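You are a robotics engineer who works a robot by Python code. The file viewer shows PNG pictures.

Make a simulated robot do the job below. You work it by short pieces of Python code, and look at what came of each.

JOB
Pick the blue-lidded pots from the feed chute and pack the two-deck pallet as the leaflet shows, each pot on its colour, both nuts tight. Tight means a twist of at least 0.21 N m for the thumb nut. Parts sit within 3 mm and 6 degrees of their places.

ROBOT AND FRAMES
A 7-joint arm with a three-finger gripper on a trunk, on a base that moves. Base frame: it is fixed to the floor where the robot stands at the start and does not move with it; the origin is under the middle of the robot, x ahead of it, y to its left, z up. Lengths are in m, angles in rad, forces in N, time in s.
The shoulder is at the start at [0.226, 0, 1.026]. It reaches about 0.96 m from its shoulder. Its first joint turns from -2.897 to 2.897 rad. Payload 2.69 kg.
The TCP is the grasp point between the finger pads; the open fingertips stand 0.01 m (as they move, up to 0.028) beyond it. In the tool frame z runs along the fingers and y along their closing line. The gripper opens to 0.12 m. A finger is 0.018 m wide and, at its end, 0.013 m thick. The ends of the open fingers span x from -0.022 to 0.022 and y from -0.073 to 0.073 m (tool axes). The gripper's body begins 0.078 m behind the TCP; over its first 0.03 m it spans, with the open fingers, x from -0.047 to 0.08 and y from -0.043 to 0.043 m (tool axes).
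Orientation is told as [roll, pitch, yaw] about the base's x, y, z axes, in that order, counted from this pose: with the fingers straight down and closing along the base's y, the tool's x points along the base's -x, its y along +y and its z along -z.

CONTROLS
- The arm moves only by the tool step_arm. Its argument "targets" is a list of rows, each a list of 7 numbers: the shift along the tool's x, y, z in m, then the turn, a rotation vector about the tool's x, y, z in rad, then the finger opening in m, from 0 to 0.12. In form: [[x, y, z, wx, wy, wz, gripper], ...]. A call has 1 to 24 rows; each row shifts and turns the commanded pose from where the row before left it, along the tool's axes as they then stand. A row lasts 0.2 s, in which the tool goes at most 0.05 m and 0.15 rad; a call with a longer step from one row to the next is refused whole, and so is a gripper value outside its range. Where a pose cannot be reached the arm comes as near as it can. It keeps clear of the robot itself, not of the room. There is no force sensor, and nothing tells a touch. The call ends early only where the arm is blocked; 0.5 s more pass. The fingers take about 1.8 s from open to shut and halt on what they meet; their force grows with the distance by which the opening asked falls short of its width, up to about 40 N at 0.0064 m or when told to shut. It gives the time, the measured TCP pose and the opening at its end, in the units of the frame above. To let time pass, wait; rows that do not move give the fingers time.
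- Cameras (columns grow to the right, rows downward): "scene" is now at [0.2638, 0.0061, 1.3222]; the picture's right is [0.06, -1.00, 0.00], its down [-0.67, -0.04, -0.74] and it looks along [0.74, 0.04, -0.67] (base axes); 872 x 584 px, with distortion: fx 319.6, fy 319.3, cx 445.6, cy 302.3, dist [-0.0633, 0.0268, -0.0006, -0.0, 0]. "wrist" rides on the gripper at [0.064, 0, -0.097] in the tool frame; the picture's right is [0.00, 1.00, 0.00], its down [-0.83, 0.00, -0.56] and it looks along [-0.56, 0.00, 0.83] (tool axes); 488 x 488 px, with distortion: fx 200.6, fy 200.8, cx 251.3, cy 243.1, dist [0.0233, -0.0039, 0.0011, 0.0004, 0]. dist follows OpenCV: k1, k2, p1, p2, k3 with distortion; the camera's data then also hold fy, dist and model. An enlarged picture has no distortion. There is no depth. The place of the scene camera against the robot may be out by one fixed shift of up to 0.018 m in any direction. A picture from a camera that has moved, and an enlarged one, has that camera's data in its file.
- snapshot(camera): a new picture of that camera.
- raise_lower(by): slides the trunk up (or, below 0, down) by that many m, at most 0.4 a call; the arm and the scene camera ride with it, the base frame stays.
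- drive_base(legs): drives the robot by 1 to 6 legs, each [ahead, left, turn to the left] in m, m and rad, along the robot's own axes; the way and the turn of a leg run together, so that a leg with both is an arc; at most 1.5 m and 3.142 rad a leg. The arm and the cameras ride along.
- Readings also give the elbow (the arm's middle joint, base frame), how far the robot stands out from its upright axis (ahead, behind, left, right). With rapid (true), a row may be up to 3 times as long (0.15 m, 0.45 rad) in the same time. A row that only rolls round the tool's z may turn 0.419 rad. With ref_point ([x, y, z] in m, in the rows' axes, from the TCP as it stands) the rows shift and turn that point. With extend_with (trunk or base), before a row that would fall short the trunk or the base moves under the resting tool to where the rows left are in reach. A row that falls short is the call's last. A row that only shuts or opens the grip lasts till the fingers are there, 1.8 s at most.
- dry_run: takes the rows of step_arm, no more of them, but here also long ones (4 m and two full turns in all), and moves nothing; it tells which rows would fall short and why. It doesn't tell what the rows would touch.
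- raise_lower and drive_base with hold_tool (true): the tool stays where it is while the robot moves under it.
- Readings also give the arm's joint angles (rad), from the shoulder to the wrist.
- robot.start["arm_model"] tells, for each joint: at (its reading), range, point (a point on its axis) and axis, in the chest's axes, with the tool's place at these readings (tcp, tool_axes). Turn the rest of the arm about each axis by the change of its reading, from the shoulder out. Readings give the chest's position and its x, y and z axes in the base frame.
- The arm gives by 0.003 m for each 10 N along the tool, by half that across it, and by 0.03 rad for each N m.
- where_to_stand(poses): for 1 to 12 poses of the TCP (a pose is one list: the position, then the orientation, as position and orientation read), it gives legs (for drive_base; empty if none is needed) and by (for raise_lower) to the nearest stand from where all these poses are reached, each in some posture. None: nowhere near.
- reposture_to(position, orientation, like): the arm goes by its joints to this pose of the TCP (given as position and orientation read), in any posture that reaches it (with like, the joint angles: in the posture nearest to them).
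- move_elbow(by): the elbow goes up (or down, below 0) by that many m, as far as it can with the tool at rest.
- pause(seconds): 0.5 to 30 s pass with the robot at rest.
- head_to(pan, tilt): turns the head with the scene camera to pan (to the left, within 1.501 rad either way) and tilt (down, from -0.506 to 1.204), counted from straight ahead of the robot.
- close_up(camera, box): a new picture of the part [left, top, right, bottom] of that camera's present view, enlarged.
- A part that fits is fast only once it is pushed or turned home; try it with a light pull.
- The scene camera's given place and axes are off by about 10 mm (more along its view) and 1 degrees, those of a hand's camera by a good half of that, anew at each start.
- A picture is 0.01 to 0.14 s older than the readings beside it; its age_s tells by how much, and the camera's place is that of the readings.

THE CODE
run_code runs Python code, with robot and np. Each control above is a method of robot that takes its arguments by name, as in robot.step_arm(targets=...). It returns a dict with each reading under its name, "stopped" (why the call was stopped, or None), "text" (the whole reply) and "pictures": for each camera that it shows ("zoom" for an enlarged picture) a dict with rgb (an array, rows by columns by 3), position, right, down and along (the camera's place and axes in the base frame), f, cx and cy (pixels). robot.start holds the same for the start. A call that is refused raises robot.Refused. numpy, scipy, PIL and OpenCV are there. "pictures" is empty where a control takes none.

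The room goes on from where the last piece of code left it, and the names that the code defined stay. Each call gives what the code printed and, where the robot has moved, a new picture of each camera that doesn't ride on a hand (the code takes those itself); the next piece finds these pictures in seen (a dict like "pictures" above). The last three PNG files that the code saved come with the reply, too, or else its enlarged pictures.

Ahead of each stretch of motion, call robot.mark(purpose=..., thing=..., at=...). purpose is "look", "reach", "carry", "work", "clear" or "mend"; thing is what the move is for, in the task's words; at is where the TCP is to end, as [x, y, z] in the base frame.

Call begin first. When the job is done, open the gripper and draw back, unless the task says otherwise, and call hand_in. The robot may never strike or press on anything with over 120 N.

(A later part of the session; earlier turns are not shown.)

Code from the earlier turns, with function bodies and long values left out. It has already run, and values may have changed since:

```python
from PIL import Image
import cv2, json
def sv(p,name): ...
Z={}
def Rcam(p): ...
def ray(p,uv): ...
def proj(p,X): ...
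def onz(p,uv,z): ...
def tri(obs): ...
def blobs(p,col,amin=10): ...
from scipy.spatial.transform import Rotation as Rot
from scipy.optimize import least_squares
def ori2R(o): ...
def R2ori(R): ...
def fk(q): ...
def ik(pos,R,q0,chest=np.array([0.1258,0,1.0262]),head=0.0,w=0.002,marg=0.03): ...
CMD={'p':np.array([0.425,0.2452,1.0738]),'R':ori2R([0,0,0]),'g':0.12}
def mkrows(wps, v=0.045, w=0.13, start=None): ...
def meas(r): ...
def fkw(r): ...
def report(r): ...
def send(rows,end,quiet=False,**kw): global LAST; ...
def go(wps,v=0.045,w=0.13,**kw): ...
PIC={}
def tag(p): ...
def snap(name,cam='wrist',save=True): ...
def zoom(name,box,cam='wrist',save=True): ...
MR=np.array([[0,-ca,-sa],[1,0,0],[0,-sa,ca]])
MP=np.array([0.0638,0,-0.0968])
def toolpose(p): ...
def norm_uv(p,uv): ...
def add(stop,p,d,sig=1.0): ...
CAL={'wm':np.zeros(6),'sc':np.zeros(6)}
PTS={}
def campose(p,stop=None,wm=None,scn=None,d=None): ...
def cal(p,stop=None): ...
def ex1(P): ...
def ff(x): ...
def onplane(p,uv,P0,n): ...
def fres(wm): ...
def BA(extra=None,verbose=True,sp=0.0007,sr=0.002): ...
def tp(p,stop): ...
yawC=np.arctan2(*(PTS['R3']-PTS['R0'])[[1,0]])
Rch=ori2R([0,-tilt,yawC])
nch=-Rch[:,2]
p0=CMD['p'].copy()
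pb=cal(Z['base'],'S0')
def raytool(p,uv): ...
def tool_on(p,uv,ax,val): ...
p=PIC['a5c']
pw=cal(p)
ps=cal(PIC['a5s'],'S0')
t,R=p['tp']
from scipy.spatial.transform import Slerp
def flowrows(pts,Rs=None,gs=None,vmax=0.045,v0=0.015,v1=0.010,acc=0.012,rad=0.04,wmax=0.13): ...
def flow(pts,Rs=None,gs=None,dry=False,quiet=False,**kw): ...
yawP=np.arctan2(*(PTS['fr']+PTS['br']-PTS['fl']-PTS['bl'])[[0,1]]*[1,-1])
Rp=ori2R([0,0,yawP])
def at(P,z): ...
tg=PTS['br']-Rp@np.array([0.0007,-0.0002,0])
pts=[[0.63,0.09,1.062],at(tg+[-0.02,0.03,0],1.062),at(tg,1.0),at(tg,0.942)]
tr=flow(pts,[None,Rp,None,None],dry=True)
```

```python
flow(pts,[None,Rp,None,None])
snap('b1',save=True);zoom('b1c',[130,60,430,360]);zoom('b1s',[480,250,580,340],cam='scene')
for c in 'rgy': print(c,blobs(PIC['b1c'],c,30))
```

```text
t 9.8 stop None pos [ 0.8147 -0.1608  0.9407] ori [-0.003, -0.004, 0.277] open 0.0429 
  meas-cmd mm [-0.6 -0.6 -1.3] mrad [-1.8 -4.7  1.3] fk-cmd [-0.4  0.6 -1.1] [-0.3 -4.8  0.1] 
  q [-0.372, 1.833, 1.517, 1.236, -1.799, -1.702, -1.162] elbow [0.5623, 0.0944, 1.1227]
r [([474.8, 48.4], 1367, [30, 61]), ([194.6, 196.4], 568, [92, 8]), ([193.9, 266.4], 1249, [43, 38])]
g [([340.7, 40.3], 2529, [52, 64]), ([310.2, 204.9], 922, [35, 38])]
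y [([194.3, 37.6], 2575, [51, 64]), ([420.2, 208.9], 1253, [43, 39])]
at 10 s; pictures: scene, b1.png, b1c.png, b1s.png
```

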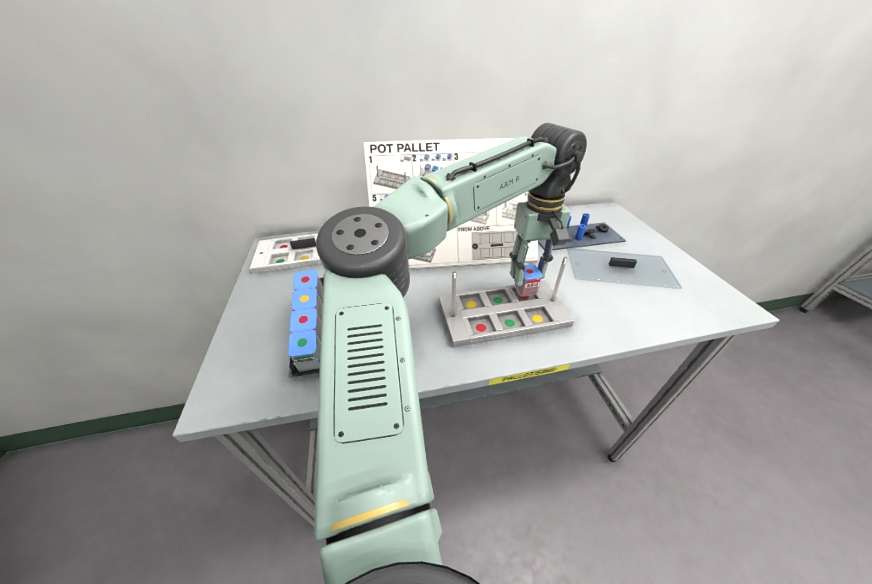

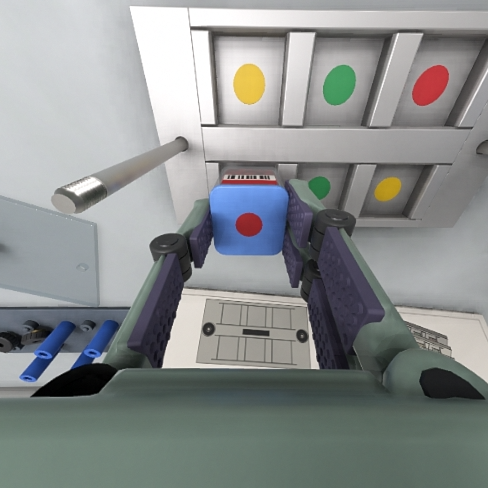

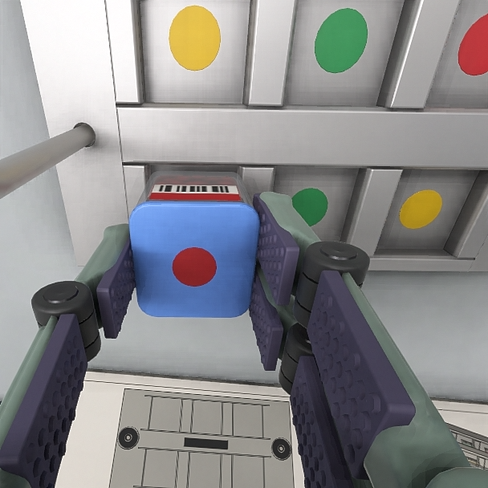

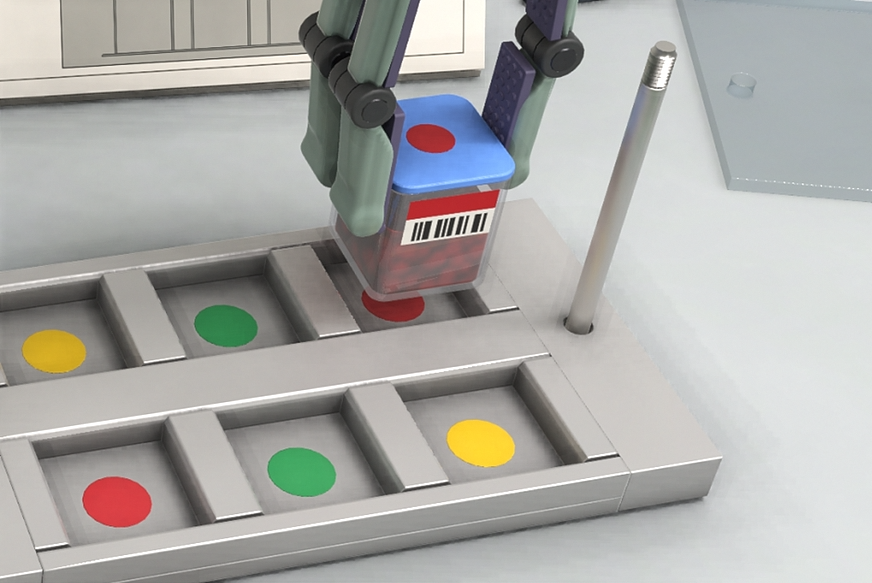

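```python
def ortho(pc,X,Rpl=np.eye(3),half=0.03,res=0.0002):
    hx,hy=(half,half) if np.isscalar(half) else half
    a=np.arange(-hx,hx+res/2,res);b=np.arange(-hy,hy+res/2,res)
    A,B=np.meshgrid(-a,-b,indexing='ij')   # up = +first axis, left = +second axis
    P=X+A[...,None]*Rpl[:,0]+B[...,None]*Rpl[:,1]
    Xc=(P.reshape(-1,3)-pc['position'])@Rcam(pc);x=Xc[:,0]/Xc[:,2];y=Xc[:,1]/Xc[:,2]
    k=pc.get('dist',np.zeros(5));r2=x*x+y*y;f=1+k[0]*r2+k[1]*r2*r2
    xd=x*f+2*k[2]*x*y+k[3]*(r2+2*x*x);yd=y*f+k[2]*(r2+2*y*y)+2*k[3]*x*y
    u=(xd*pc['f']+pc['cx']).reshape(A.shape).astype(np.float32);v=(yd*pc.get('fy',pc['f'])+pc['cy']).reshape(A.shape).astype(np.float32)
    im=cv2.remap(pc['rgb'],u,v,cv2.INTER_CUBIC)
    return im,(lambda c,r: X+(hx-r*res)*Rpl[:,0]+(hy-c*res)*Rpl[:,1])
def cmask(im,col):
    hsv=cv2.cvtColor(im,cv2.COLOR_RGB2HSV).astype(int);h,s,v=hsv[...,0],hsv[...,1],hsv[...,2]
    return {'r':((h<8)|(h>170))&(s>100)&(v>60),'y':(h>17)&(h<35)&(s>100)&(v>80),'g':(h>55)&(h<88)&(s>85)&(v>50),'b':(h>98)&(h<122)&(s>70)&(v>70)}[col]
def circfit(pts,r0=None,tol=1.5,it=300):
    rng=np.random.default_rng(0);best=None
    for _ in range(it):
        s=pts[rng.choice(len(pts),3,replace=False)];A=np.c_[2*s,np.ones(3)]
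        try: c=np.linalg.solve(A,(s**2).sum(1))
        except Exception: continue
        r=np.sqrt(max(c[2]+c[0]**2+c[1]**2,0))
        if r0 is not None and abs(r/r0-1)>0.12: continue
        inl=np.abs(np.linalg.norm(pts-c[:2],axis=1)-r)<tol
        if best is None or inl.sum()>best.sum(): best=inl
    if best is None: return None
    for _ in range(3):
        s=pts[best];c=np.linalg.lstsq(np.c_[2*s,np.ones(len(s))],(s**2).sum(1),rcond=None)[0];r=np.sqrt(c[2]+c[0]**2+c[1]**2)
        best=np.abs(np.linalg.norm(pts-c[:2],axis=1)-r)<tol
    ang=np.arctan2(*(pts[best]-c[:2]).T);cov=len(set((ang/(2*np.pi)*36).round().astype(int)%36))/36
    return c[:2],r,cov
def dotfind(p,X,col,stop=None,Rpl=np.eye(3),r0=None,half=0.018):
    pc=cal(p,stop);im,back=ortho(pc,X,Rpl,half)
    m=cmask(im,col).astype(np.uint8);n,l,st,c=cv2.connectedComponentsWithStats(m)
    if n<2: return None
    i=1+np.argmax(st[1:,4])
    if st[i,4]<800: return None
    ct=max(cv2.findContours((l==i).astype(np.uint8),cv2.RETR_EXTERNAL,cv2.CHAIN_APPROX_NONE)[0],key=len)[:,0].astype(float)
    f=circfit(ct,None if r0 is None else r0/0.0002)
    if f is None: return None
    Y=back(*f[0]);return Y,proj(pc,Y)[0],f[1]*0.0002,f[2]
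COL={'fl':'r','fm':'g','fr':'y','bl':'y','bm':'g','br':'r'}
zoom('b1f',[200,20,480,300],save=False)
tag(PIC['b1s'])
for nm,stop in [('b1f','b1'),('b1s','S1')]:
  for k in COL:
    f=dotfind(PIC[nm],PTS[k],COL[k],r0=0.009)
    if f is not None and not(k=='br'):
        print(nm,k,((f[0]-PTS[k])*1e3).round(1),f[1].round(1),round(f[2],4),round(f[3],2))
        if f[3]>0.6: add(stop,PIC[nm],{k:f[1]},0.6)
zoom('b1r',[30,115,210,295]);zoom('b1t',[0,290,130,420])
print(PIC['b1s']['position'],PIC['b1s']['along'],Z['base']['position'],Z['base']['along'])
```

```text
b1f fl [ 2.8 -1.   0. ] [400.8 115.3] 0.0107 1.0
b1f fm [ 2.6 -0.9  0. ] [244.5 112.6] 0.0106 1.0
b1f fr [ 2.5 -0.7  0. ] [ 87.3 109.8] 0.0106 1.0
b1f bl [ 2.6 -0.8  0. ] [330.1 293.3] 0.0109 1.0
b1f bm [ 2.1 -0.6  0. ] [209.2 291.3] 0.0103 0.56
b1s fl [-0.  0.  0.] [116.6 501.2] 0.0108 1.0
b1s fm [-0.1  0.   0. ] [301.2 471.4] 0.0107 1.0
b1s fr [-0.  0.  0.] [480.1 442.5] 0.0109 1.0
b1s bl [0.2 0.3 0. ] [ 53.5 350.7] 0.0109 1.0
b1s bm [0.  0.1 0. ] [225.5 325.3] 0.0107 1.0
[0.264  0.006  1.3207] [ 0.7394  0.0419 -0.672 ] [0.2638 0.0061 1.3222] [ 0.7395  0.0419 -0.6718]
at 10 s; pictures: b1r.png, b1t.png
```

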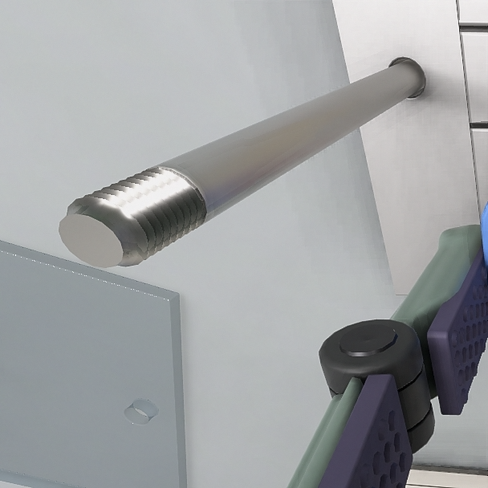

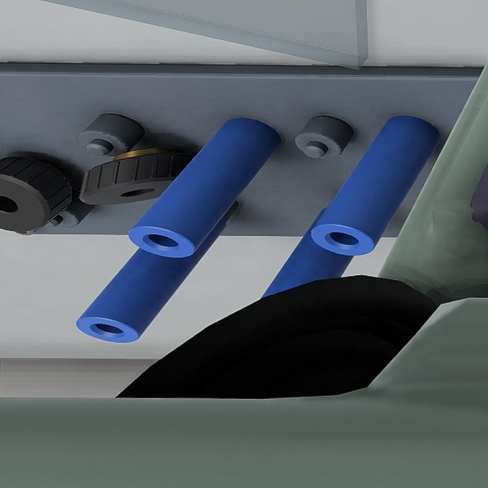

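```python
add('b1',PIC['b1r'],{'tipR':(91,240),'footR':(408,78)},2);add('b1',PIC['b1r'],{'covL':(139,413)},3)
add('b1',PIC['b1t'],{'s1':(342,239),'s2':(162,241),'s4':(107,329),'n1':(138,193),'n2':(6,204)},1.5)
add('S0',Z['tray'],{'s1':(90,251),'s2':(314,221),'s3':(150,115),'s4':(361,93),'n1':(388,270),'n2':(561,229)},2)
add('S0',Z['small'],{'covL':(250,365)},2)
def ex2(P):
    e=ex1(P);e+=list((P['tipR']-P['footR'])[:2]/0.0005);e.append((P['footR'][2]-P['footL'][2])/0.0005);return e
BA(ex2)
for k in ['L0','M0','R0','R3','fl','fm','fr','bl','bm','br','footL','footR','tipL','tipR','c1b','s1','s2','s4','n1','n2','covL','dL','dR']: print(k,PTS[k])
t,R=tp(PIC['b1f'],'b1');print('br in tool',R.T@(PTS['br']-t),'true-cmd',t-CMD['p'],Rot.from_matrix(R@CMD['R'].T).as_rotvec())
im,_=ortho(cal(PIC['b1f'],'b1'),PTS['fm']+[0,0,0.0098],Rot.from_euler('z',yawP).as_matrix(),(0.04,0.04),0.0001);Image.fromarray(im).save('o.png')
```

```text
rms 0.28860330266401635 wm [ -6.5   0.5   3.7  -0.8   0.1 -12.8] +- [0.5 0.3 0.8 1.7 2.5 2.1] sc [17.9 -5.  -4.3  2.4  5.6 -5.5]
  S0 [-0.1 -0.   0.1  0.  -0.1 -0. ]
  S1 [ 0.1 -0.  -0.1 -0.2  0.1  0. ]
  a1 [-0.  -0.1  0.6  0.6 -0.5  0.5]
  a2 [ 0.3  0.1 -0.4 -0.1  0.6 -0.3]
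  a3 [-0.1  0.1 -0.2 -0.   0.1  0.1]
  b1 [-0.3 -0.  -0.  -0.6  0.4  0.7]
  w0 [ 0.1  0.1  0.1  0.1 -0.6 -0.2]
L0 [0.5934 0.2404 0.9277]
M0 [0.6114 0.177  0.9277]
R0 [0.6294 0.1136 0.9277]
R3 [0.7585 0.1504 0.957 ]
fl [ 0.714  -0.0619  0.8565]
fm [ 0.7309 -0.1215  0.8566]
fr [ 0.7479 -0.181   0.8566]
bl [ 0.7831 -0.0423  0.8567]
bm [ 0.8002 -0.1018  0.8566]
br [ 0.8172 -0.1614  0.8566]
footL [ 0.7353 -0.0042  0.8669]
footR [ 0.7961 -0.2193  0.8669]
tipL [ 0.7353 -0.0042  0.9796]
tipR [ 0.796  -0.2195  0.9797]
c1b [ 0.667  -0.0076  0.8475]
s1 [ 1.0676 -0.2948  0.8961]
s2 [ 1.0884 -0.3547  0.8953]
s4 [ 1.141  -0.3778  0.9043]
n1 [ 1.1111 -0.3867  0.8705]
n2 [ 1.1385 -0.4399  0.869 ]
covL [ 0.9636 -0.319   0.8555]
dL [0.9382 0.5106 0.866 ]
dR [1.0038 0.2972 0.866 ]
br in tool [-0.0017 -0.0014  0.0838] true-cmd [-0.0005 -0.0002 -0.0016] [-0.0013 -0.0044  0.0025]
at 10 s; pictures: o.png
```

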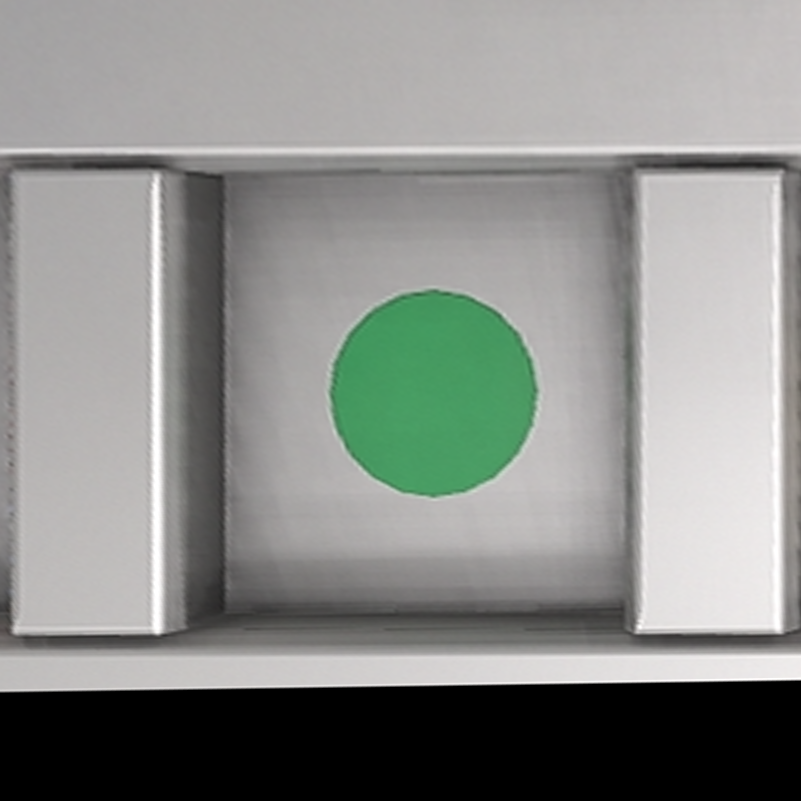

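```python
print(blobs(PIC['b1s'],'r',100))
pw=cal(PIC['b1c'],'b1');ps=cal(PIC['b1s'],'S1');t,R=tp(PIC['b1f'],'b1')
X,e=tri([(pw,(193.9,266.4)),(ps,blobs(PIC['b1s'],'r',100)[0][0])]);print('dot in tool',R.T@(X-t),e)
def rsq(h,rc,n=8):
    out=[]
    for k,(sx,sy) in enumerate([(1,1),(-1,1),(-1,-1),(1,-1)]):
        for a in np.linspace(0,np.pi/2,n)+k*np.pi/2: out.append([sx*(h-rc)+rc*np.cos(a),sy*(h-rc)+rc*np.sin(a),0])
    return np.array(out)
def draw(pc,curves,crop=None,scale=1,col=(255,255,0)):
    im=pc['rgb'];x0=y0=0
    if crop: x0,y0,x1,y1=crop;im=im[y0:y1,x0:x1]
    im=cv2.resize(im,None,fx=scale,fy=scale,interpolation=cv2.INTER_CUBIC).copy()
    for C in curves:
        uv=(proj(pc,C)-[x0,y0]+0.5)*scale-0.5
        if len(uv)==1: cv2.circle(im,tuple((uv[0]*16).round().astype(int).tolist()),32,col,-1,cv2.LINE_AA,4)
        else: cv2.polylines(im,[(uv*16).round().astype(np.int32)],True,col,1,cv2.LINE_AA,4)
    return im
c=R.T@(X-t)
cur=[t+(rsq(0.02275,0.008)+c+[0,0,0.001])@R.T,t+(rsq(0.022,0.007)+c+[0,0,0.049])@R.T]
zoom('b1d',[200,155,300,260],save=False);zoom('b1u',[505,258,555,305],cam='scene',save=False)
Image.fromarray(draw(cal(PIC['b1d'],'b1'),cur,scale=2)).save('o1.png');Image.fromarray(draw(cal(PIC['b1u'],'S1'),cur)).save('o2.png')
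```

```text
[([430.3, 138.0], 1011, [48, 27]), ([452.2, 204.2], 1565, [92, 30]), ([394.3, 307.9], 1134, [62, 31]), ([116.6, 501.5], 2706, [69, 50])]
dot in tool [ 0.0008 -0.0001  0.0109] [0.00014310316412126562, 0.00014310316412115493]
at 10 s; pictures: o1.png, o2.png
```

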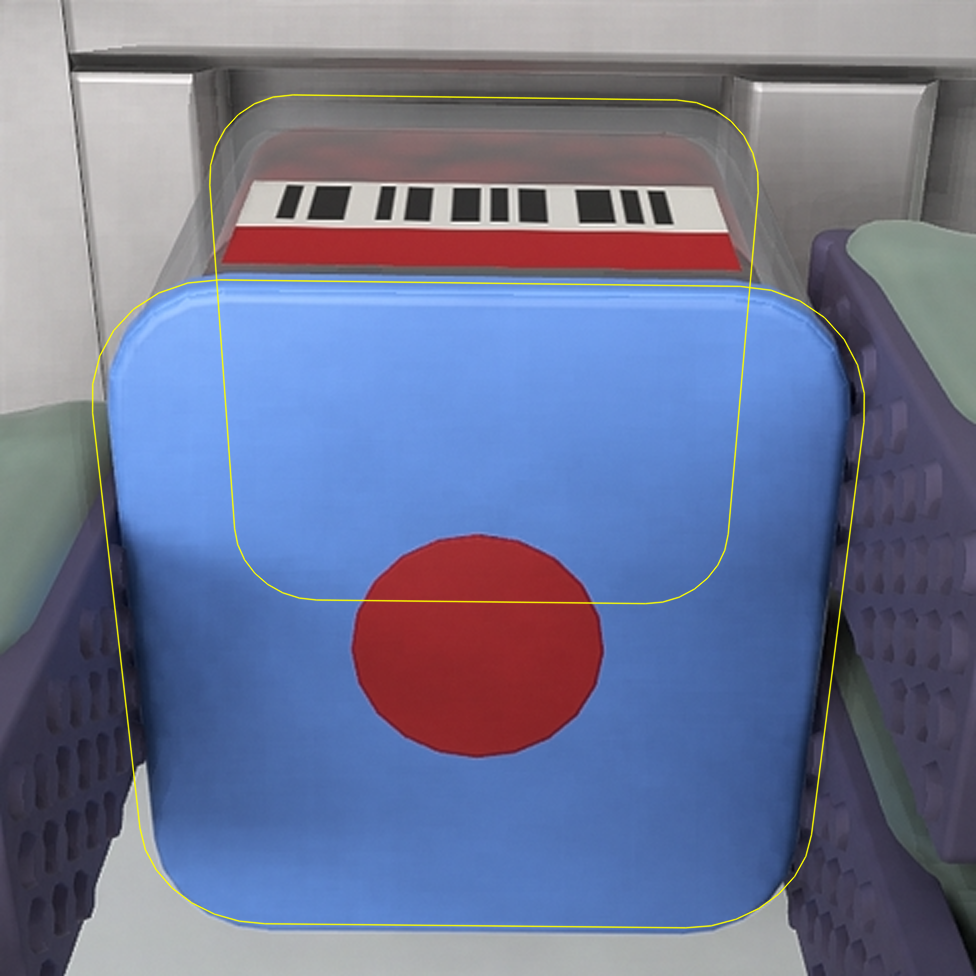

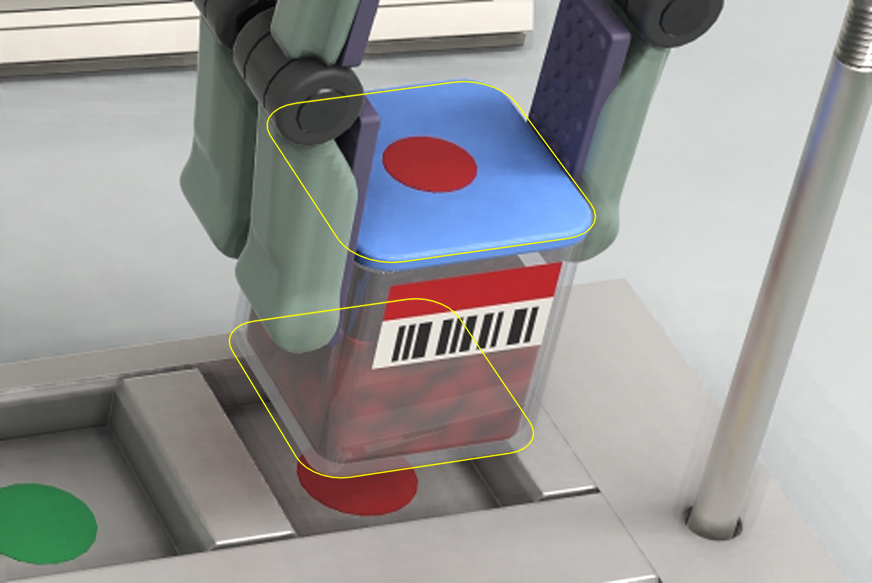

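```python
def locate(p,names,pts=None,cols=None,r0=0.0107,verbose=True,Rpl=np.eye(3),sp=0.003,sr=0.003):
    """tool pose of a wrist picture against known dots"""
    pts=PTS if pts is None else pts;cols=COL if cols is None else cols
    ob=[]
    for k in names:
        f=dotfind(p,pts[k],cols[k],r0=r0,Rpl=Rpl)
        if f is not None and f[3]>0.5: ob.append((k,norm_uv(p,f[1]),f[3],f[1]))
    def f(d):
        t,R=campose(p,d=d);res=[d[:3]/sp,d[3:]/sr]
        for k,xy,cv_,_ in ob:
            c=R.T@(pts[k]-t);res.append((c[:2]/c[2]-xy)*c[2]/(0.0001/cv_**2))
        return np.concatenate(res)
    s=least_squares(f,np.zeros(6),x_scale=1e-3);d=s.x;t,R=p['tp']
    t=t+d[:3];R=Rot.from_rotvec(d[3:]).as_matrix()@R;p['d']=d;p['ob']=ob
    if verbose: print(' dots',[o[0] for o in ob],'d',(d*1e3).round(1),'res',np.abs(s.fun[6:]).max().round(1) if ob else None,'true-cmd',((t-p['cmd'][0])*1e3).round(1),(Rot.from_matrix(R@p['cmd'][1].T).as_rotvec()*1e3).round(1))
    return t,R
pot=np.array([0.0008,-0.0001,0.060])
t,R=locate(PIC['b1f'],['fl','fm','fr','bl','bm'])
e=PTS['br']-(t+R@pot);print(e)
robot.mark(purpose='carry',thing='red pot into the back right pocket',at=(CMD['p']+e).tolist())
go([(CMD['p']+[e[0],e[1],e[2]+0.0103+0.003],None,None,0.006)])
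zoom('b2f',[190,0,488,298]);t,R=locate(PIC['b2f'],['fl','fm','fr','bl','bm']);e=PTS['br']-(t+R@pot);print(e)
zoom('b2u',[495,265,555,315],cam='scene')
```

```text
dots ['fl', 'fm', 'fr', 'bl', 'bm'] d [-0.3 -0.   0.1 -0.6  0.3  0.7] res 0.7 true-cmd [-0.5 -0.2 -1.5] [-1.3 -4.5  2.5]
[ 0.0029 -0.0005 -0.0239]
t 10.7 stop None pos [ 0.8185 -0.1614  0.9318] ori [-0.003, -0.004, 0.277] open 0.0429 
  meas-cmd mm [ 0.3 -0.6  0.4] mrad [-1.8 -4.7  1.3] fk-cmd [-1.1  0.3 -1.5] [ 0.4 -4.1  1.1] 
  q [-0.368, 1.829, 1.543, 1.232, -1.803, -1.679, -1.157] elbow [0.5611, 0.0909, 1.1183]
 dots ['fl', 'fm', 'fr', 'bl', 'bm'] d [ 0.1  0.   0.6 -0.6 -0.6  0.2] res 0.8 true-cmd [-0.1 -0.3 -0.2] [-1.  -4.9  3. ]
[-0.0004  0.     -0.0145]
at 11 s; pictures: scene, b2f.png, b2u.png
```

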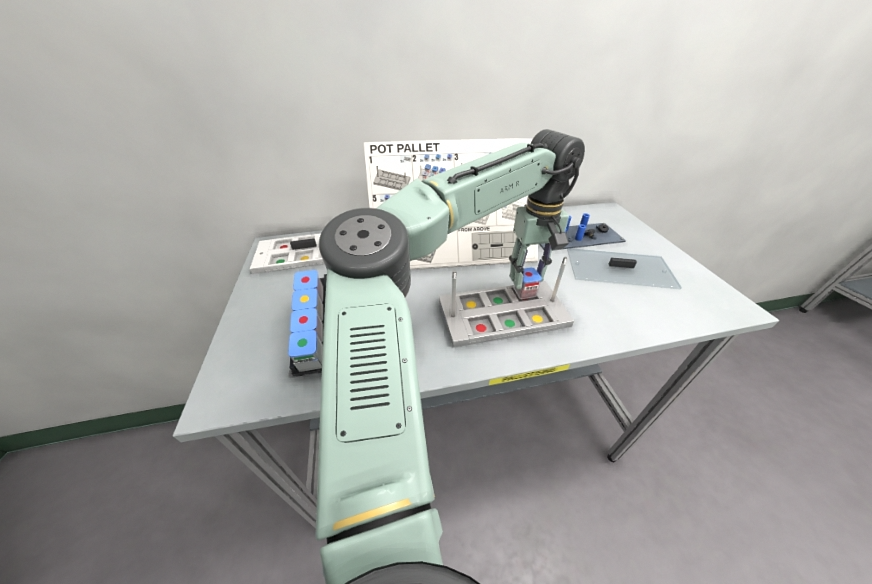

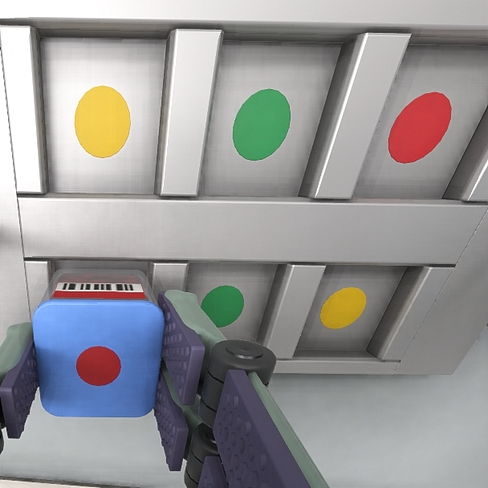

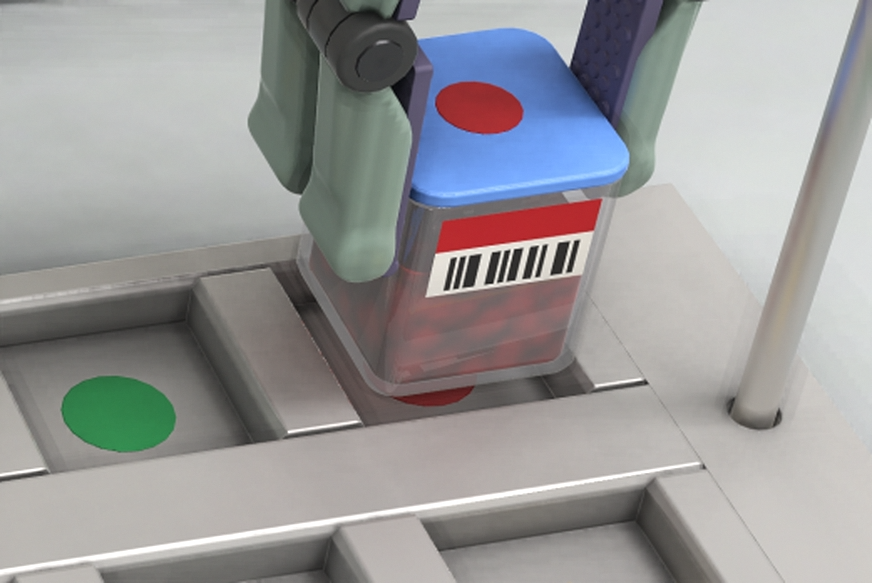

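```python
go([(CMD['p']+[e[0]*0.7,e[1]*0.7,-0.004],None,None,0.005),(CMD['p']+[e[0]*0.7,e[1]*0.7,e[2]-0.0003],None,None,0.004)])
zoom('b3f',[190,0,488,298],save=False);t,R=locate(PIC['b3f'],['fl','fm','fr','bl','bm']);e=PTS['br']-(t+R@pot);print(e)
def liddot(p,col,z=0.0109):
    t,R=p['tp'] if 'tp' in p else toolpose(p);p['tp']=(t,R)
    f=dotfind(p,t+R@np.array([0,0,z]),col,Rpl=R@np.diag([-1.,1,-1]),r0=0.0068,half=0.012)
    return (R.T@(f[0]-t)),f[2]
zoom('b3d',[200,165,300,265],save=False);print(liddot(PIC['b3d'],'r'),liddot(PIC['b1d'],'r'))
zoom('b3u',[495,265,555,315],cam='scene')
```

```text
t 11.7 stop None pos [ 0.8162 -0.1598  0.9188] ori [-0.003, -0.004, 0.277] open 0.0429 
  meas-cmd mm [-1.7  0.9  2.3] mrad [-1.8 -4.7  1.3] fk-cmd [-1.8  1.3  1.2] [-1.9 -4.8  2.9] 
  q [-0.379, 1.81, 1.546, 1.255, -1.789, -1.663, -1.168] elbow [0.565, 0.0951, 1.1106]
 dots ['fl', 'fm', 'fr', 'bl', 'bm'] d [ 0.  -0.4  0.  -0.9  0.  -0.9] res 0.7 true-cmd [-1.4  0.6  1.8] [-2.3 -5.   3.2]
[ 0.0011 -0.0008 -0.0017]
(array([ 0.0005, -0.0001,  0.0109]), np.float64(0.007716016359894491)) (array([ 0.0006, -0.0001,  0.0109]), np.float64(0.007711013646441491))
at 12 s; pictures: scene, b3u.png
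```

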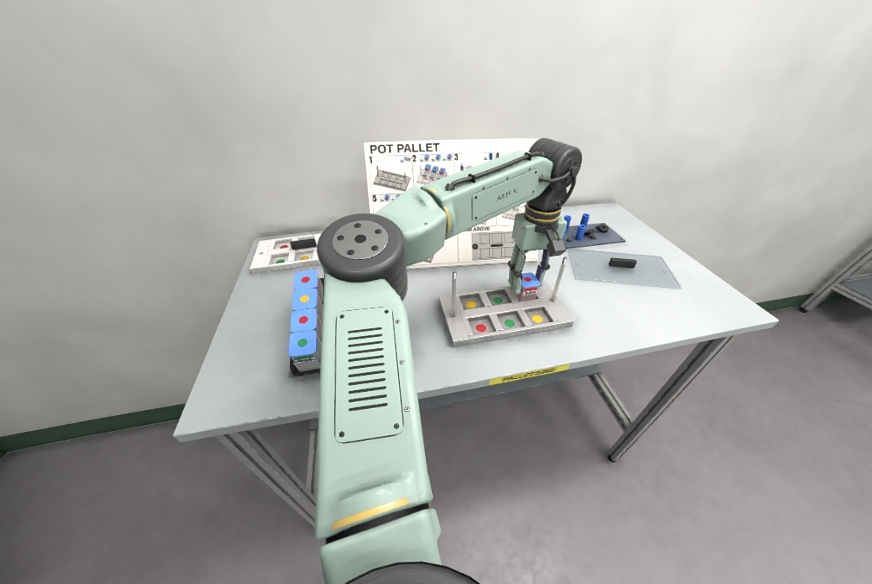

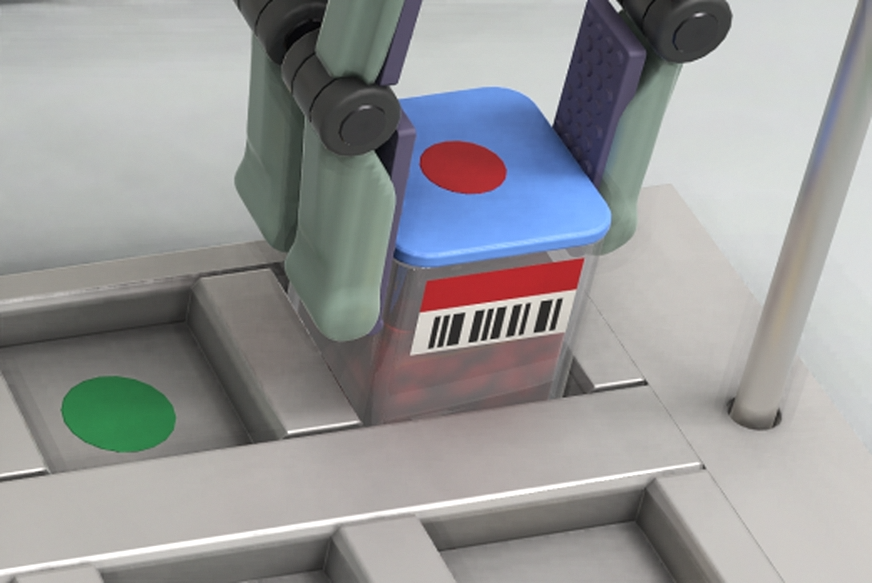

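```python
robot.mark(purpose='clear',thing='red pot in the back right pocket',at=at(CMD['p'],1.0).tolist())
go([(None,None,0.0495)])
zoom('b4f',[190,0,488,298],save=False);t,R=locate(PIC['b4f'],['fl','fm','fr','bl','bm'])
zoom('b4d',[200,165,300,265],save=False);print(liddot(PIC['b4d'],'r'))
zoom('b4u',[495,265,555,315],cam='scene');print(blobs(PIC['b4u'],'r',100),blobs(PIC['b3u'],'r',100),blobs(PIC['b2u'],'r',100))
print(blobs(PIC['b4u'],'g',100),blobs(PIC['b3u'],'g',100),blobs(PIC['b2u'],'g',100))
```

```text
t 12.3 stop None pos [ 0.815  -0.161   0.9175] ori [-0.001, -0.004, 0.277] open 0.0495 
  meas-cmd mm [-2.9 -0.3  1. ] mrad [ 0.1 -4.1  1.3] fk-cmd [-1.9  0.8 -0.7] [ 0.4 -3.5  1.6] 
  q [-0.377, 1.808, 1.548, 1.255, -1.787, -1.663, -1.168] elbow [0.565, 0.0951, 1.1106]
 dots ['fl', 'fm', 'fr', 'bl', 'bm'] d [ 0.8  0.7  0.6 -0.1  0.1  0.2] res 0.5 true-cmd [-1.3  0.4  0.5] [ 0.2 -4.   3.2]
(array([-0.0002,  0.    ,  0.0109]), np.float64(0.007815464735887838))
[([462.8, 166.6], 3382, [85, 52]), ([501.1, 284.3], 4769, [164, 54])] [([462.6, 166.9], 3380, [85, 51]), ([501.1, 284.5], 4769, [164, 54])] [([478.9, 107.1], 3396, [86, 51]), ([517.8, 225.4], 4940, [166, 54]), ([436.5, 397.0], 811, [79, 20])]
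[([118.0, 413.3], 6600, [113, 75])] [([118.1, 413.7], 6596, [113, 75])] [([118.1, 413.4], 6606, [113, 75])]
at 12 s; pictures: scene, b4u.png
```

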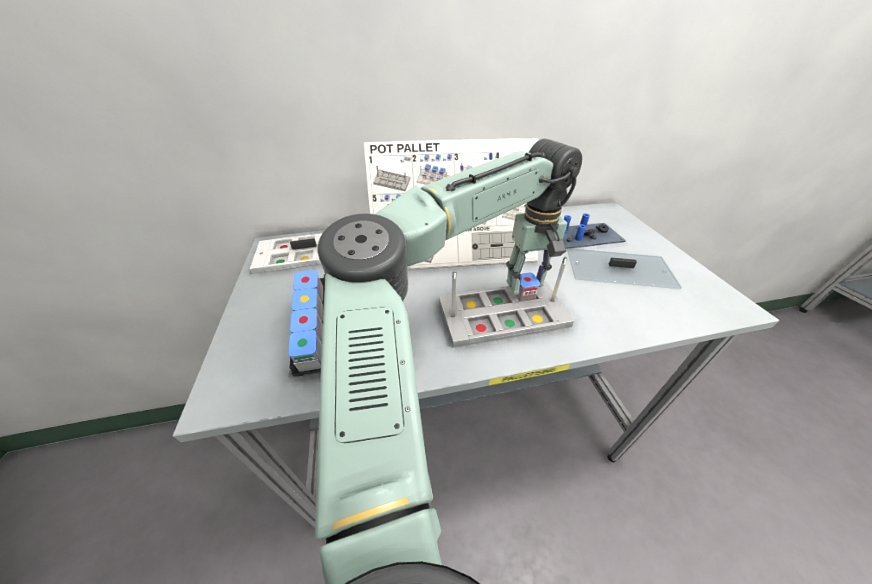

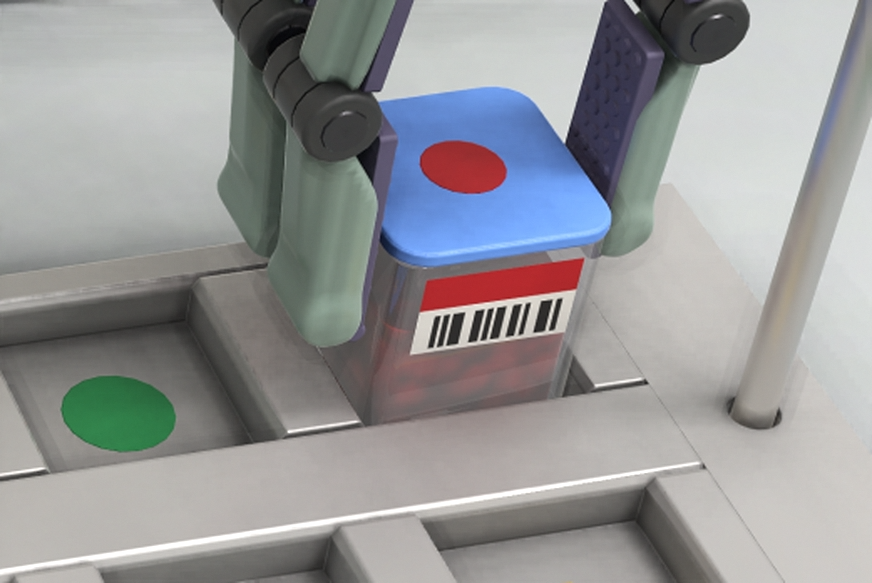

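```python
from scipy.ndimage import map_coordinates
def refine(im,c,r,w=7):
    imf=im.astype(float);ang=np.linspace(0,2*np.pi,96,endpoint=False);rs=r+np.arange(-w,w+.01,0.25)
    xs=c[0]+np.cos(ang)[:,None]*rs;ys=c[1]+np.sin(ang)[:,None]*rs
    S=np.stack([map_coordinates(imf[...,k],[ys,xs],order=1,mode='nearest') for k in range(3)],-1)
    ci=S[:,:6].mean(1);co=S[:,-6:].mean(1);pts=[]
    for i in range(len(ang)):
        d=ci[i]-co[i];d=d-d.mean()
        if np.linalg.norm(d)<20: continue
        t=((S[i]-co[i])@d)/((ci[i]-co[i])@d);j=np.where((t[:-1]>=.5)&(t[1:]<.5))[0]
        if len(j)!=1: continue
        j=j[0];rr=rs[j]+0.25*(t[j]-.5)/(t[j]-t[j+1]);pts.append([c[0]+np.cos(ang[i])*rr,c[1]+np.sin(ang[i])*rr])
    if len(pts)<20: return None
    return circfit(np.array(pts),r,tol=1.0,it=80)
def dotfind(p,X,col,stop=None,Rpl=np.eye(3),r0=None,half=0.018):
    pc=cal(p,stop);im,back=ortho(pc,X,Rpl,half)
    m=cmask(im,col).astype(np.uint8);n,l,st,c=cv2.connectedComponentsWithStats(m)
    if n<2: return None
    cand=[i for i in range(1,n) if st[i,4]>800]
    if not cand: return None
    i=min(cand,key=lambda i:np.linalg.norm(c[i]-im.shape[0]/2))
    ct=max(cv2.findContours((l==i).astype(np.uint8),cv2.RETR_EXTERNAL,cv2.CHAIN_APPROX_NONE)[0],key=len)[:,0].astype(float)
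    f=circfit(ct,None if r0 is None else r0/0.0002,it=150)
    if f is None: return None
    f2=refine(im,f[0],f[1]);f=f2 if f2 is not None else f
    Y=back(*f[0]);return Y,proj(pc,Y)[0],f[1]*0.0002,f[2]
def liddot(p,col,z=0.0109,RL=None):
    if 'tp' not in p: p['tp']=toolpose(p)
    t,R=p['tp']
    f=dotfind(p,t+R@np.array([0,0,z]),col,Rpl=R@np.diag([-1.,1,-1]),r0=0.0077,half=0.015)
    X=R.T@(f[0]-t)
    if RL is None: return X,f[2]
    o=MP+CAL['wm'][:3];return o+(X-o)*RL/f[2]
for n in ['a4c','a5c','a5d','b1d','b3d','b4d']: print(n,liddot(PIC[n],'r'))
for k,c in [('R1','g'),('R0','r')]: print(k,dotfind(PIC['a3c'],PTS[k],c,'a3',Rch@np.diag([-1.,1,-1]),0.0077))
for k,c in [('R1','g'),('R0','r'),('R3','y')]: print(k,dotfind(PIC['a2c'],PTS[k],c,'a2',Rch@np.diag([-1.,1,-1]),0.0077))
RLID=liddot(PIC['b1d'],'r')[1]
t,R=locate(PIC['b4f'],['fl','fm','fr','bl','bm']);PTS['Pbr']=t+R@liddot(PIC['b4d'],'r',RL=RLID);COL['Pbr']='r';print(PTS['Pbr'],PTS['Pbr']-PTS['br'])
FRONT={l:PTS[l+'0'].copy() for l in 'LMR'}
def reachpot(lane,col,ztop=1.025):
    P=FRONT[lane];p0=CMD['p'].copy()
    robot.mark(purpose='reach',thing={'r':'red','g':'green','y':'yellow'}[col]+' pot at the front of the feed chute',at=(P+nch*0.011).tolist())
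    top=P+nch*((ztop-P[2])/nch[2])
    flow([at(p0,ztop),top,P+nch*0.04,P+nch*0.011],[None,Rch,None,None],[None,0.053,None,None],rad=[0.035,0.045,0.01],v0=0.012,v1=0.01)
    p=zoom('pk',[170,150,340,320]);d=liddot(p,col,RL=RLID);print('lid in tool',d*1e3);return d
tr=flowrows([at(CMD['p'],1.025),FRONT['L']+nch*0.1,FRONT['L']+nch*0.04,FRONT['L']+nch*0.011],[None,Rch,None,None],rad=[0.035,0.045,0.01])[1];print(np.array([t[0] for t in tr]))
d=reachpot('L','g')
```

```text
a4c (array([ 0.0006, -0.0002,  0.0109]), np.float64(0.007884643492626069))
a5c (array([ 0.0006, -0.0002,  0.0109]), np.float64(0.007887174304602165))
a5d (array([ 0.0005, -0.0001,  0.0109]), np.float64(0.007906726420915668))
b1d (array([ 0.0005, -0.0001,  0.0109]), np.float64(0.007900809420187177))
b3d (array([ 0.0005, -0.0001,  0.0109]), np.float64(0.007902288158551906))
b4d (array([-0.0002,  0.    ,  0.0109]), np.float64(0.008004111769273159))
R1 (array([0.6727, 0.1259, 0.9376]), array([225.9413, 379.7606]), np.float64(0.007901995165071875), 1.0)
R0 (array([0.6297, 0.1137, 0.9278]), array([227.5521, 216.46  ]), np.float64(0.007930102144273603), 1.0)
R1 (array([0.6726, 0.1259, 0.9376]), array([164.457 , 238.3084]), np.float64(0.007825906078512749), 1.0)
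R0 (array([0.6296, 0.1137, 0.9277]), array([163.7296, 139.2323]), np.float64(0.00788322245427347), 1.0)
R3 (array([0.7587, 0.1505, 0.957 ]), array([165.3697, 373.1493]), np.float64(0.00771164661782925), 1.0)
 dots ['fl', 'fm', 'fr', 'bl', 'bm'] d [ 0.8  0.8  0.6 -0.4  0.2  0.2] res 0.9 true-cmd [-1.3  0.5  0.5] [-0.1 -3.9  3.2]
[ 0.8161 -0.1604  0.9074] [-0.0011  0.001   0.0508]
[[ 0.8179 -0.1607  0.9361]
 [ 0.8179 -0.1607  0.9664]
 [ 0.8165 -0.1585  1.0064]
 [ 0.7982 -0.1289  1.025 ]
 [ 0.7758 -0.0927  1.0251]
 [ 0.7534 -0.0566  1.0251]
 [ 0.731  -0.0204  1.0252]
 [ 0.7086  0.0158  1.0252]
 [ 0.6862  0.0519  1.0252]
 [ 0.6638  0.0881  1.0253]
 [ 0.6414  0.1243  1.0253]
 [ 0.619   0.1605  1.0254]
 [ 0.5966  0.1966  1.0254]
 [ 0.5784  0.2311  1.0126]
 [ 0.5829  0.2375  0.9779]
 [ 0.5881  0.2389  0.9529]
 [ 0.5912  0.2398  0.9385]]
t 16.2 stop None pos [0.5901 0.2383 0.9394] ori [-0.002, -0.213, 0.274] open 0.0524 
  meas-cmd mm [-1.1 -1.5  0.9] mrad [-1.9 -0.6 -1.8] fk-cmd [-1.4 -0.5  0.1] [-1.6  1.5 -1.5] 
  q [-1.682, 1.672, 1.227, 2.119, -1.698, -1.651, -0.738] elbow [0.2205, 0.3589, 1.0803]
lid in tool [-1.1483  0.8064 11.6389]
at 16 s; pictures: scene, pk.png
```

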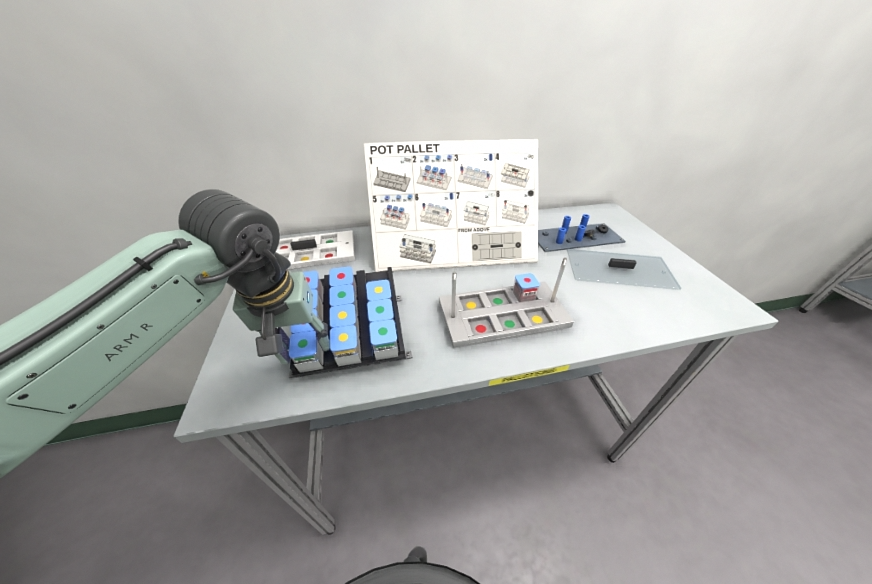

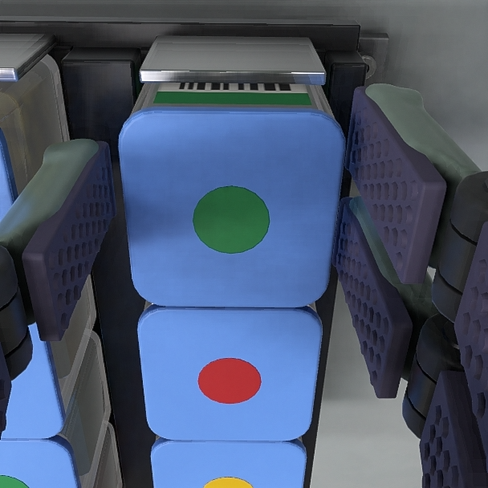

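```python
HP=0.0508
NAME={'r':'red','g':'green','y':'yellow'}
WHERE={'br':'back right','bm':'back middle','bl':'back left','fr':'front right','fm':'front middle','fl':'front left'}
RLID_D=RLID
def locall(p,names):
    ob=[]
    for k in names:
        f=dotfind(p,PTS[k],COL[k],r0=0.0079 if k[0] in 'PQ' else 0.0109)
        if f is not None and f[3]>0.55 and np.linalg.norm(f[0]-PTS[k])<0.007: ob.append((k,norm_uv(p,f[1]),f[3],f[1]))
    return ob
def solvepose(p,ob,sp=0.003,sr=0.003,verbose=True):
    def f(d):
        t,R=campose(p,d=d);res=[d[:3]/sp,d[3:]/sr]
        for k,xy,cv_,_ in ob:
            c=R.T@(PTS[k]-t);res.append((c[:2]/c[2]-xy)*c[2]/(0.00012/cv_**2))
        return np.concatenate(res)
    s=least_squares(f,np.zeros(6),x_scale=1e-3);d=s.x;t,R=p['tp']
    t=t+d[:3];R=Rot.from_rotvec(d[3:]).as_matrix()@R;p['d']=d;p['ob']=ob
    if verbose: print(' dots',[o[0] for o in ob],'d',(d*1e3).round(1),'res',np.abs(s.fun[6:]).max().round(1) if ob else None,'true-cmd',((t-p['cmd'][0])*1e3).round(1),(Rot.from_matrix(R@p['cmd'][1].T).as_rotvec()*1e3).round(1))
    return t,R
def multiloc(names,verbose=True,key='m'):
    """tool pose from enlarged wrist pictures of each known dot"""
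    full=snap(key,save=False);pc=cal(full);ob=[]
    for k in names:
        Xc=(PTS[k]-pc['position'])@Rcam(pc)
        if Xc[2]<0.03: continue
        uv=proj(pc,PTS[k])[0]
        if not(12<uv[0]<476 and 12<uv[1]<368): continue
        x0=np.clip(uv[0]-45,0,398);y0=np.clip(uv[1]-45,0,398)
        z=zoom(key+k,[x0,y0,x0+90,y0+90],save=False);ob+=locall(z,[k])
    return solvepose(full,ob,verbose=verbose)
KNOWN=['fl','fm','fr','bl','bm','Pbr']
def carrypot(d,col,pk,deck='lower',zover=1.062,hover=0.004):
    P=PTS[pk];k=pk[-2:]
    pot=np.array([d[0],0,d[2]+HP]);tg=P-Rp@pot
    robot.mark(purpose='carry',thing=f'{NAME[col]} pot to the {WHERE[k]} pocket of the {deck} deck',at=tg.tolist())
    r=go([(None,None,0.040)],quiet=True);print('grip',r['opening']);assert 0.041<r['opening']<0.045
    p0=CMD['p'].copy();top=p0+nch*((zover-p0[2])/nch[2])
    flow([p0+nch*0.062,top+[0.012,-0.02,0],at(tg,zover),at(tg,tg[2]+0.04),at(tg,tg[2]+0.0103+hover)],[None,None,Rp,None,None],rad=[0.008,0.04,0.05,0.01],v0=0.008,v1=0.006,acc=0.009)
    return checkpot(col,pk)
def checkpot(col,pk):
    d=liddot(zoom('hd',[200,165,300,265],save=False),col,RL=RLID_D)
    t,R=multiloc([k for k in KNOWN if k!=pk]);e=PTS[pk]-(t+R@(d+[0,0,HP]));print(' lid in tool',d*1e3,'err mm',e*1e3)
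    uv=proj(cal(PIC['b1s']),PTS[pk]+[0,0,0.03])[0]
    return e
e=carrypot(d,'g','bm')
sv(PIC['m'],'m.png');zoom('su',[465,262,555,322],cam='scene')
```

```text
grip 0.0431
t 20.8 stop None pos [ 0.8021 -0.1003  0.9326] ori [-0.002, -0.003, 0.282] open 0.0431 
  meas-cmd mm [ 3.   1.8 -0.7] mrad [-1.1 -3.4  6.3] fk-cmd [ 1.5  1.6 -1.1] [ 0.  -1.6  3.8] 
  q [-0.539, 1.834, 1.517, 1.381, -1.819, -1.67, -1.141] elbow [0.5419, 0.1485, 1.1232]
 dots ['fl', 'fm', 'fr', 'bl', 'Pbr'] d [-0.9  0.2  0.6 -1.1  0.4 -0.2] res 0.3 true-cmd [ 1.9  1.6 -0.5] [-1.2 -1.9  6.2]
 lid in tool [-0.2719 -0.1211 11.7518] err mm [ -1.187   -1.1471 -13.7108]
at 21 s; pictures: scene, m.png, su.png
```

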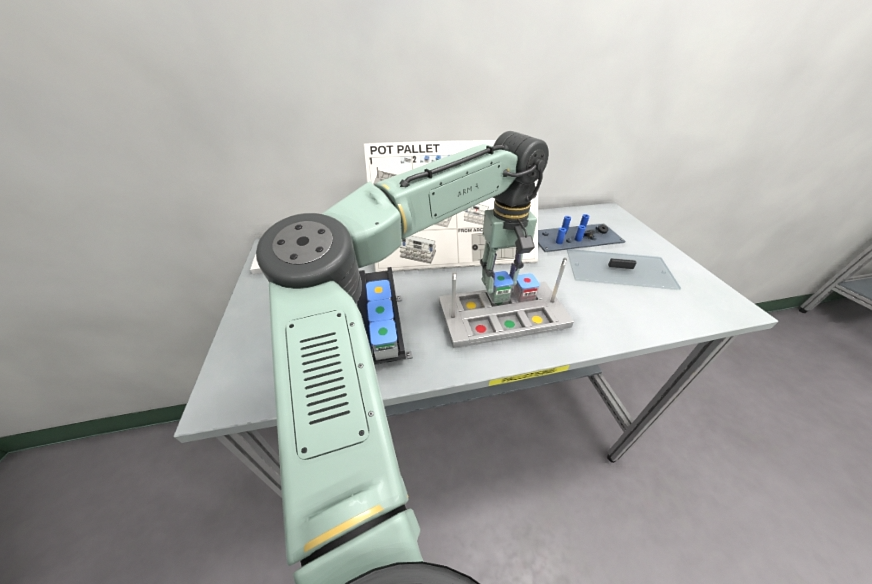

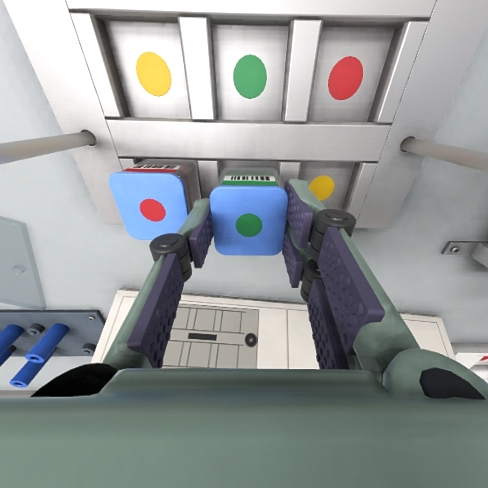

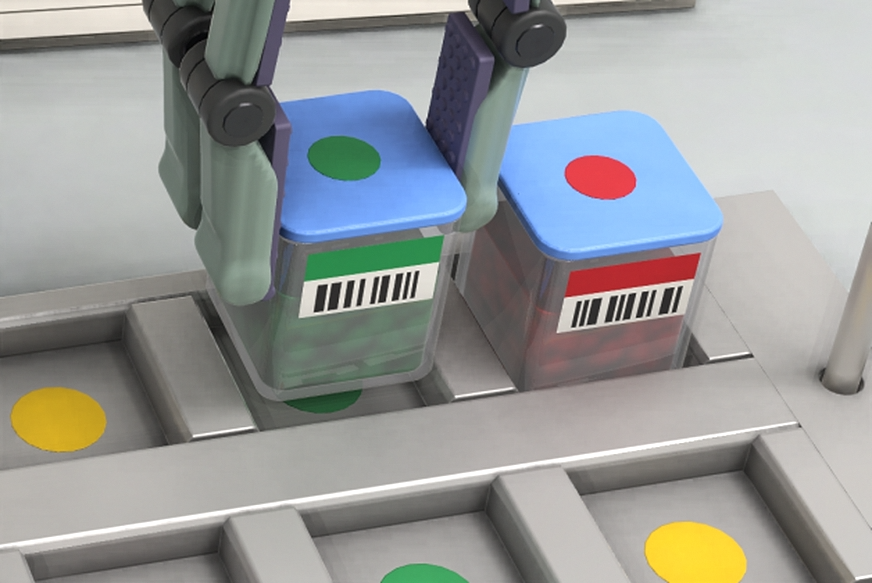

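```python
def insertpot(col,pk,e,rim=0.0103):
    p0=CMD['p'].copy();h=-e[2]-rim
    go([(p0+[e[0],e[1],-max(h-0.002,0)],None,None,0.004),(p0+[e[0],e[1],-h-0.003],None,None,0.003)],quiet=True)
    e=checkpot(col,pk)
    return e
def finishpot(col,pk,e):
    p0=CMD['p'].copy()
    go([(p0+[e[0]*0.3,e[1]*0.3,e[2]-0.0002],None,None,0.004)],quiet=True)
    e=checkpot(col,pk)
    if e[2]<-0.0025: print('not down');return False
    robot.mark(purpose='clear',thing=f'{NAME[col]} pot in its pocket',at=at(CMD['p'],1.025).tolist())
    go([(None,None,0.0490)],quiet=True)
    d=liddot(zoom('hd',[200,165,300,265],save=False),col,RL=RLID_D)
    t,R=multiloc([k for k in KNOWN if k!=pk],verbose=False);nm=('Q' if pk[0]=='u' else 'P')+pk[-2:]
    PTS[nm]=t+R@d;COL[nm]=col;print('placed',nm,(PTS[nm]-PTS[pk])*1e3)
    if pk in KNOWN: KNOWN.remove(pk)
    KNOWN.append(nm);return True
e=insertpot('g','bm',e)
zoom('su',[465,262,555,322],cam='scene')
```

```text
dots ['fl', 'fm', 'fr', 'bl', 'Pbr'] d [-0.2  0.3  0.7 -1.5  0.4  0.4] res 0.4 true-cmd [0.8 0.9 0.1] [-1.  -2.9  5. ]
 lid in tool [-0.2751 -0.1216 11.7616] err mm [ 0.9849  0.702  -7.9108]
at 22 s; pictures: scene, su.png
```

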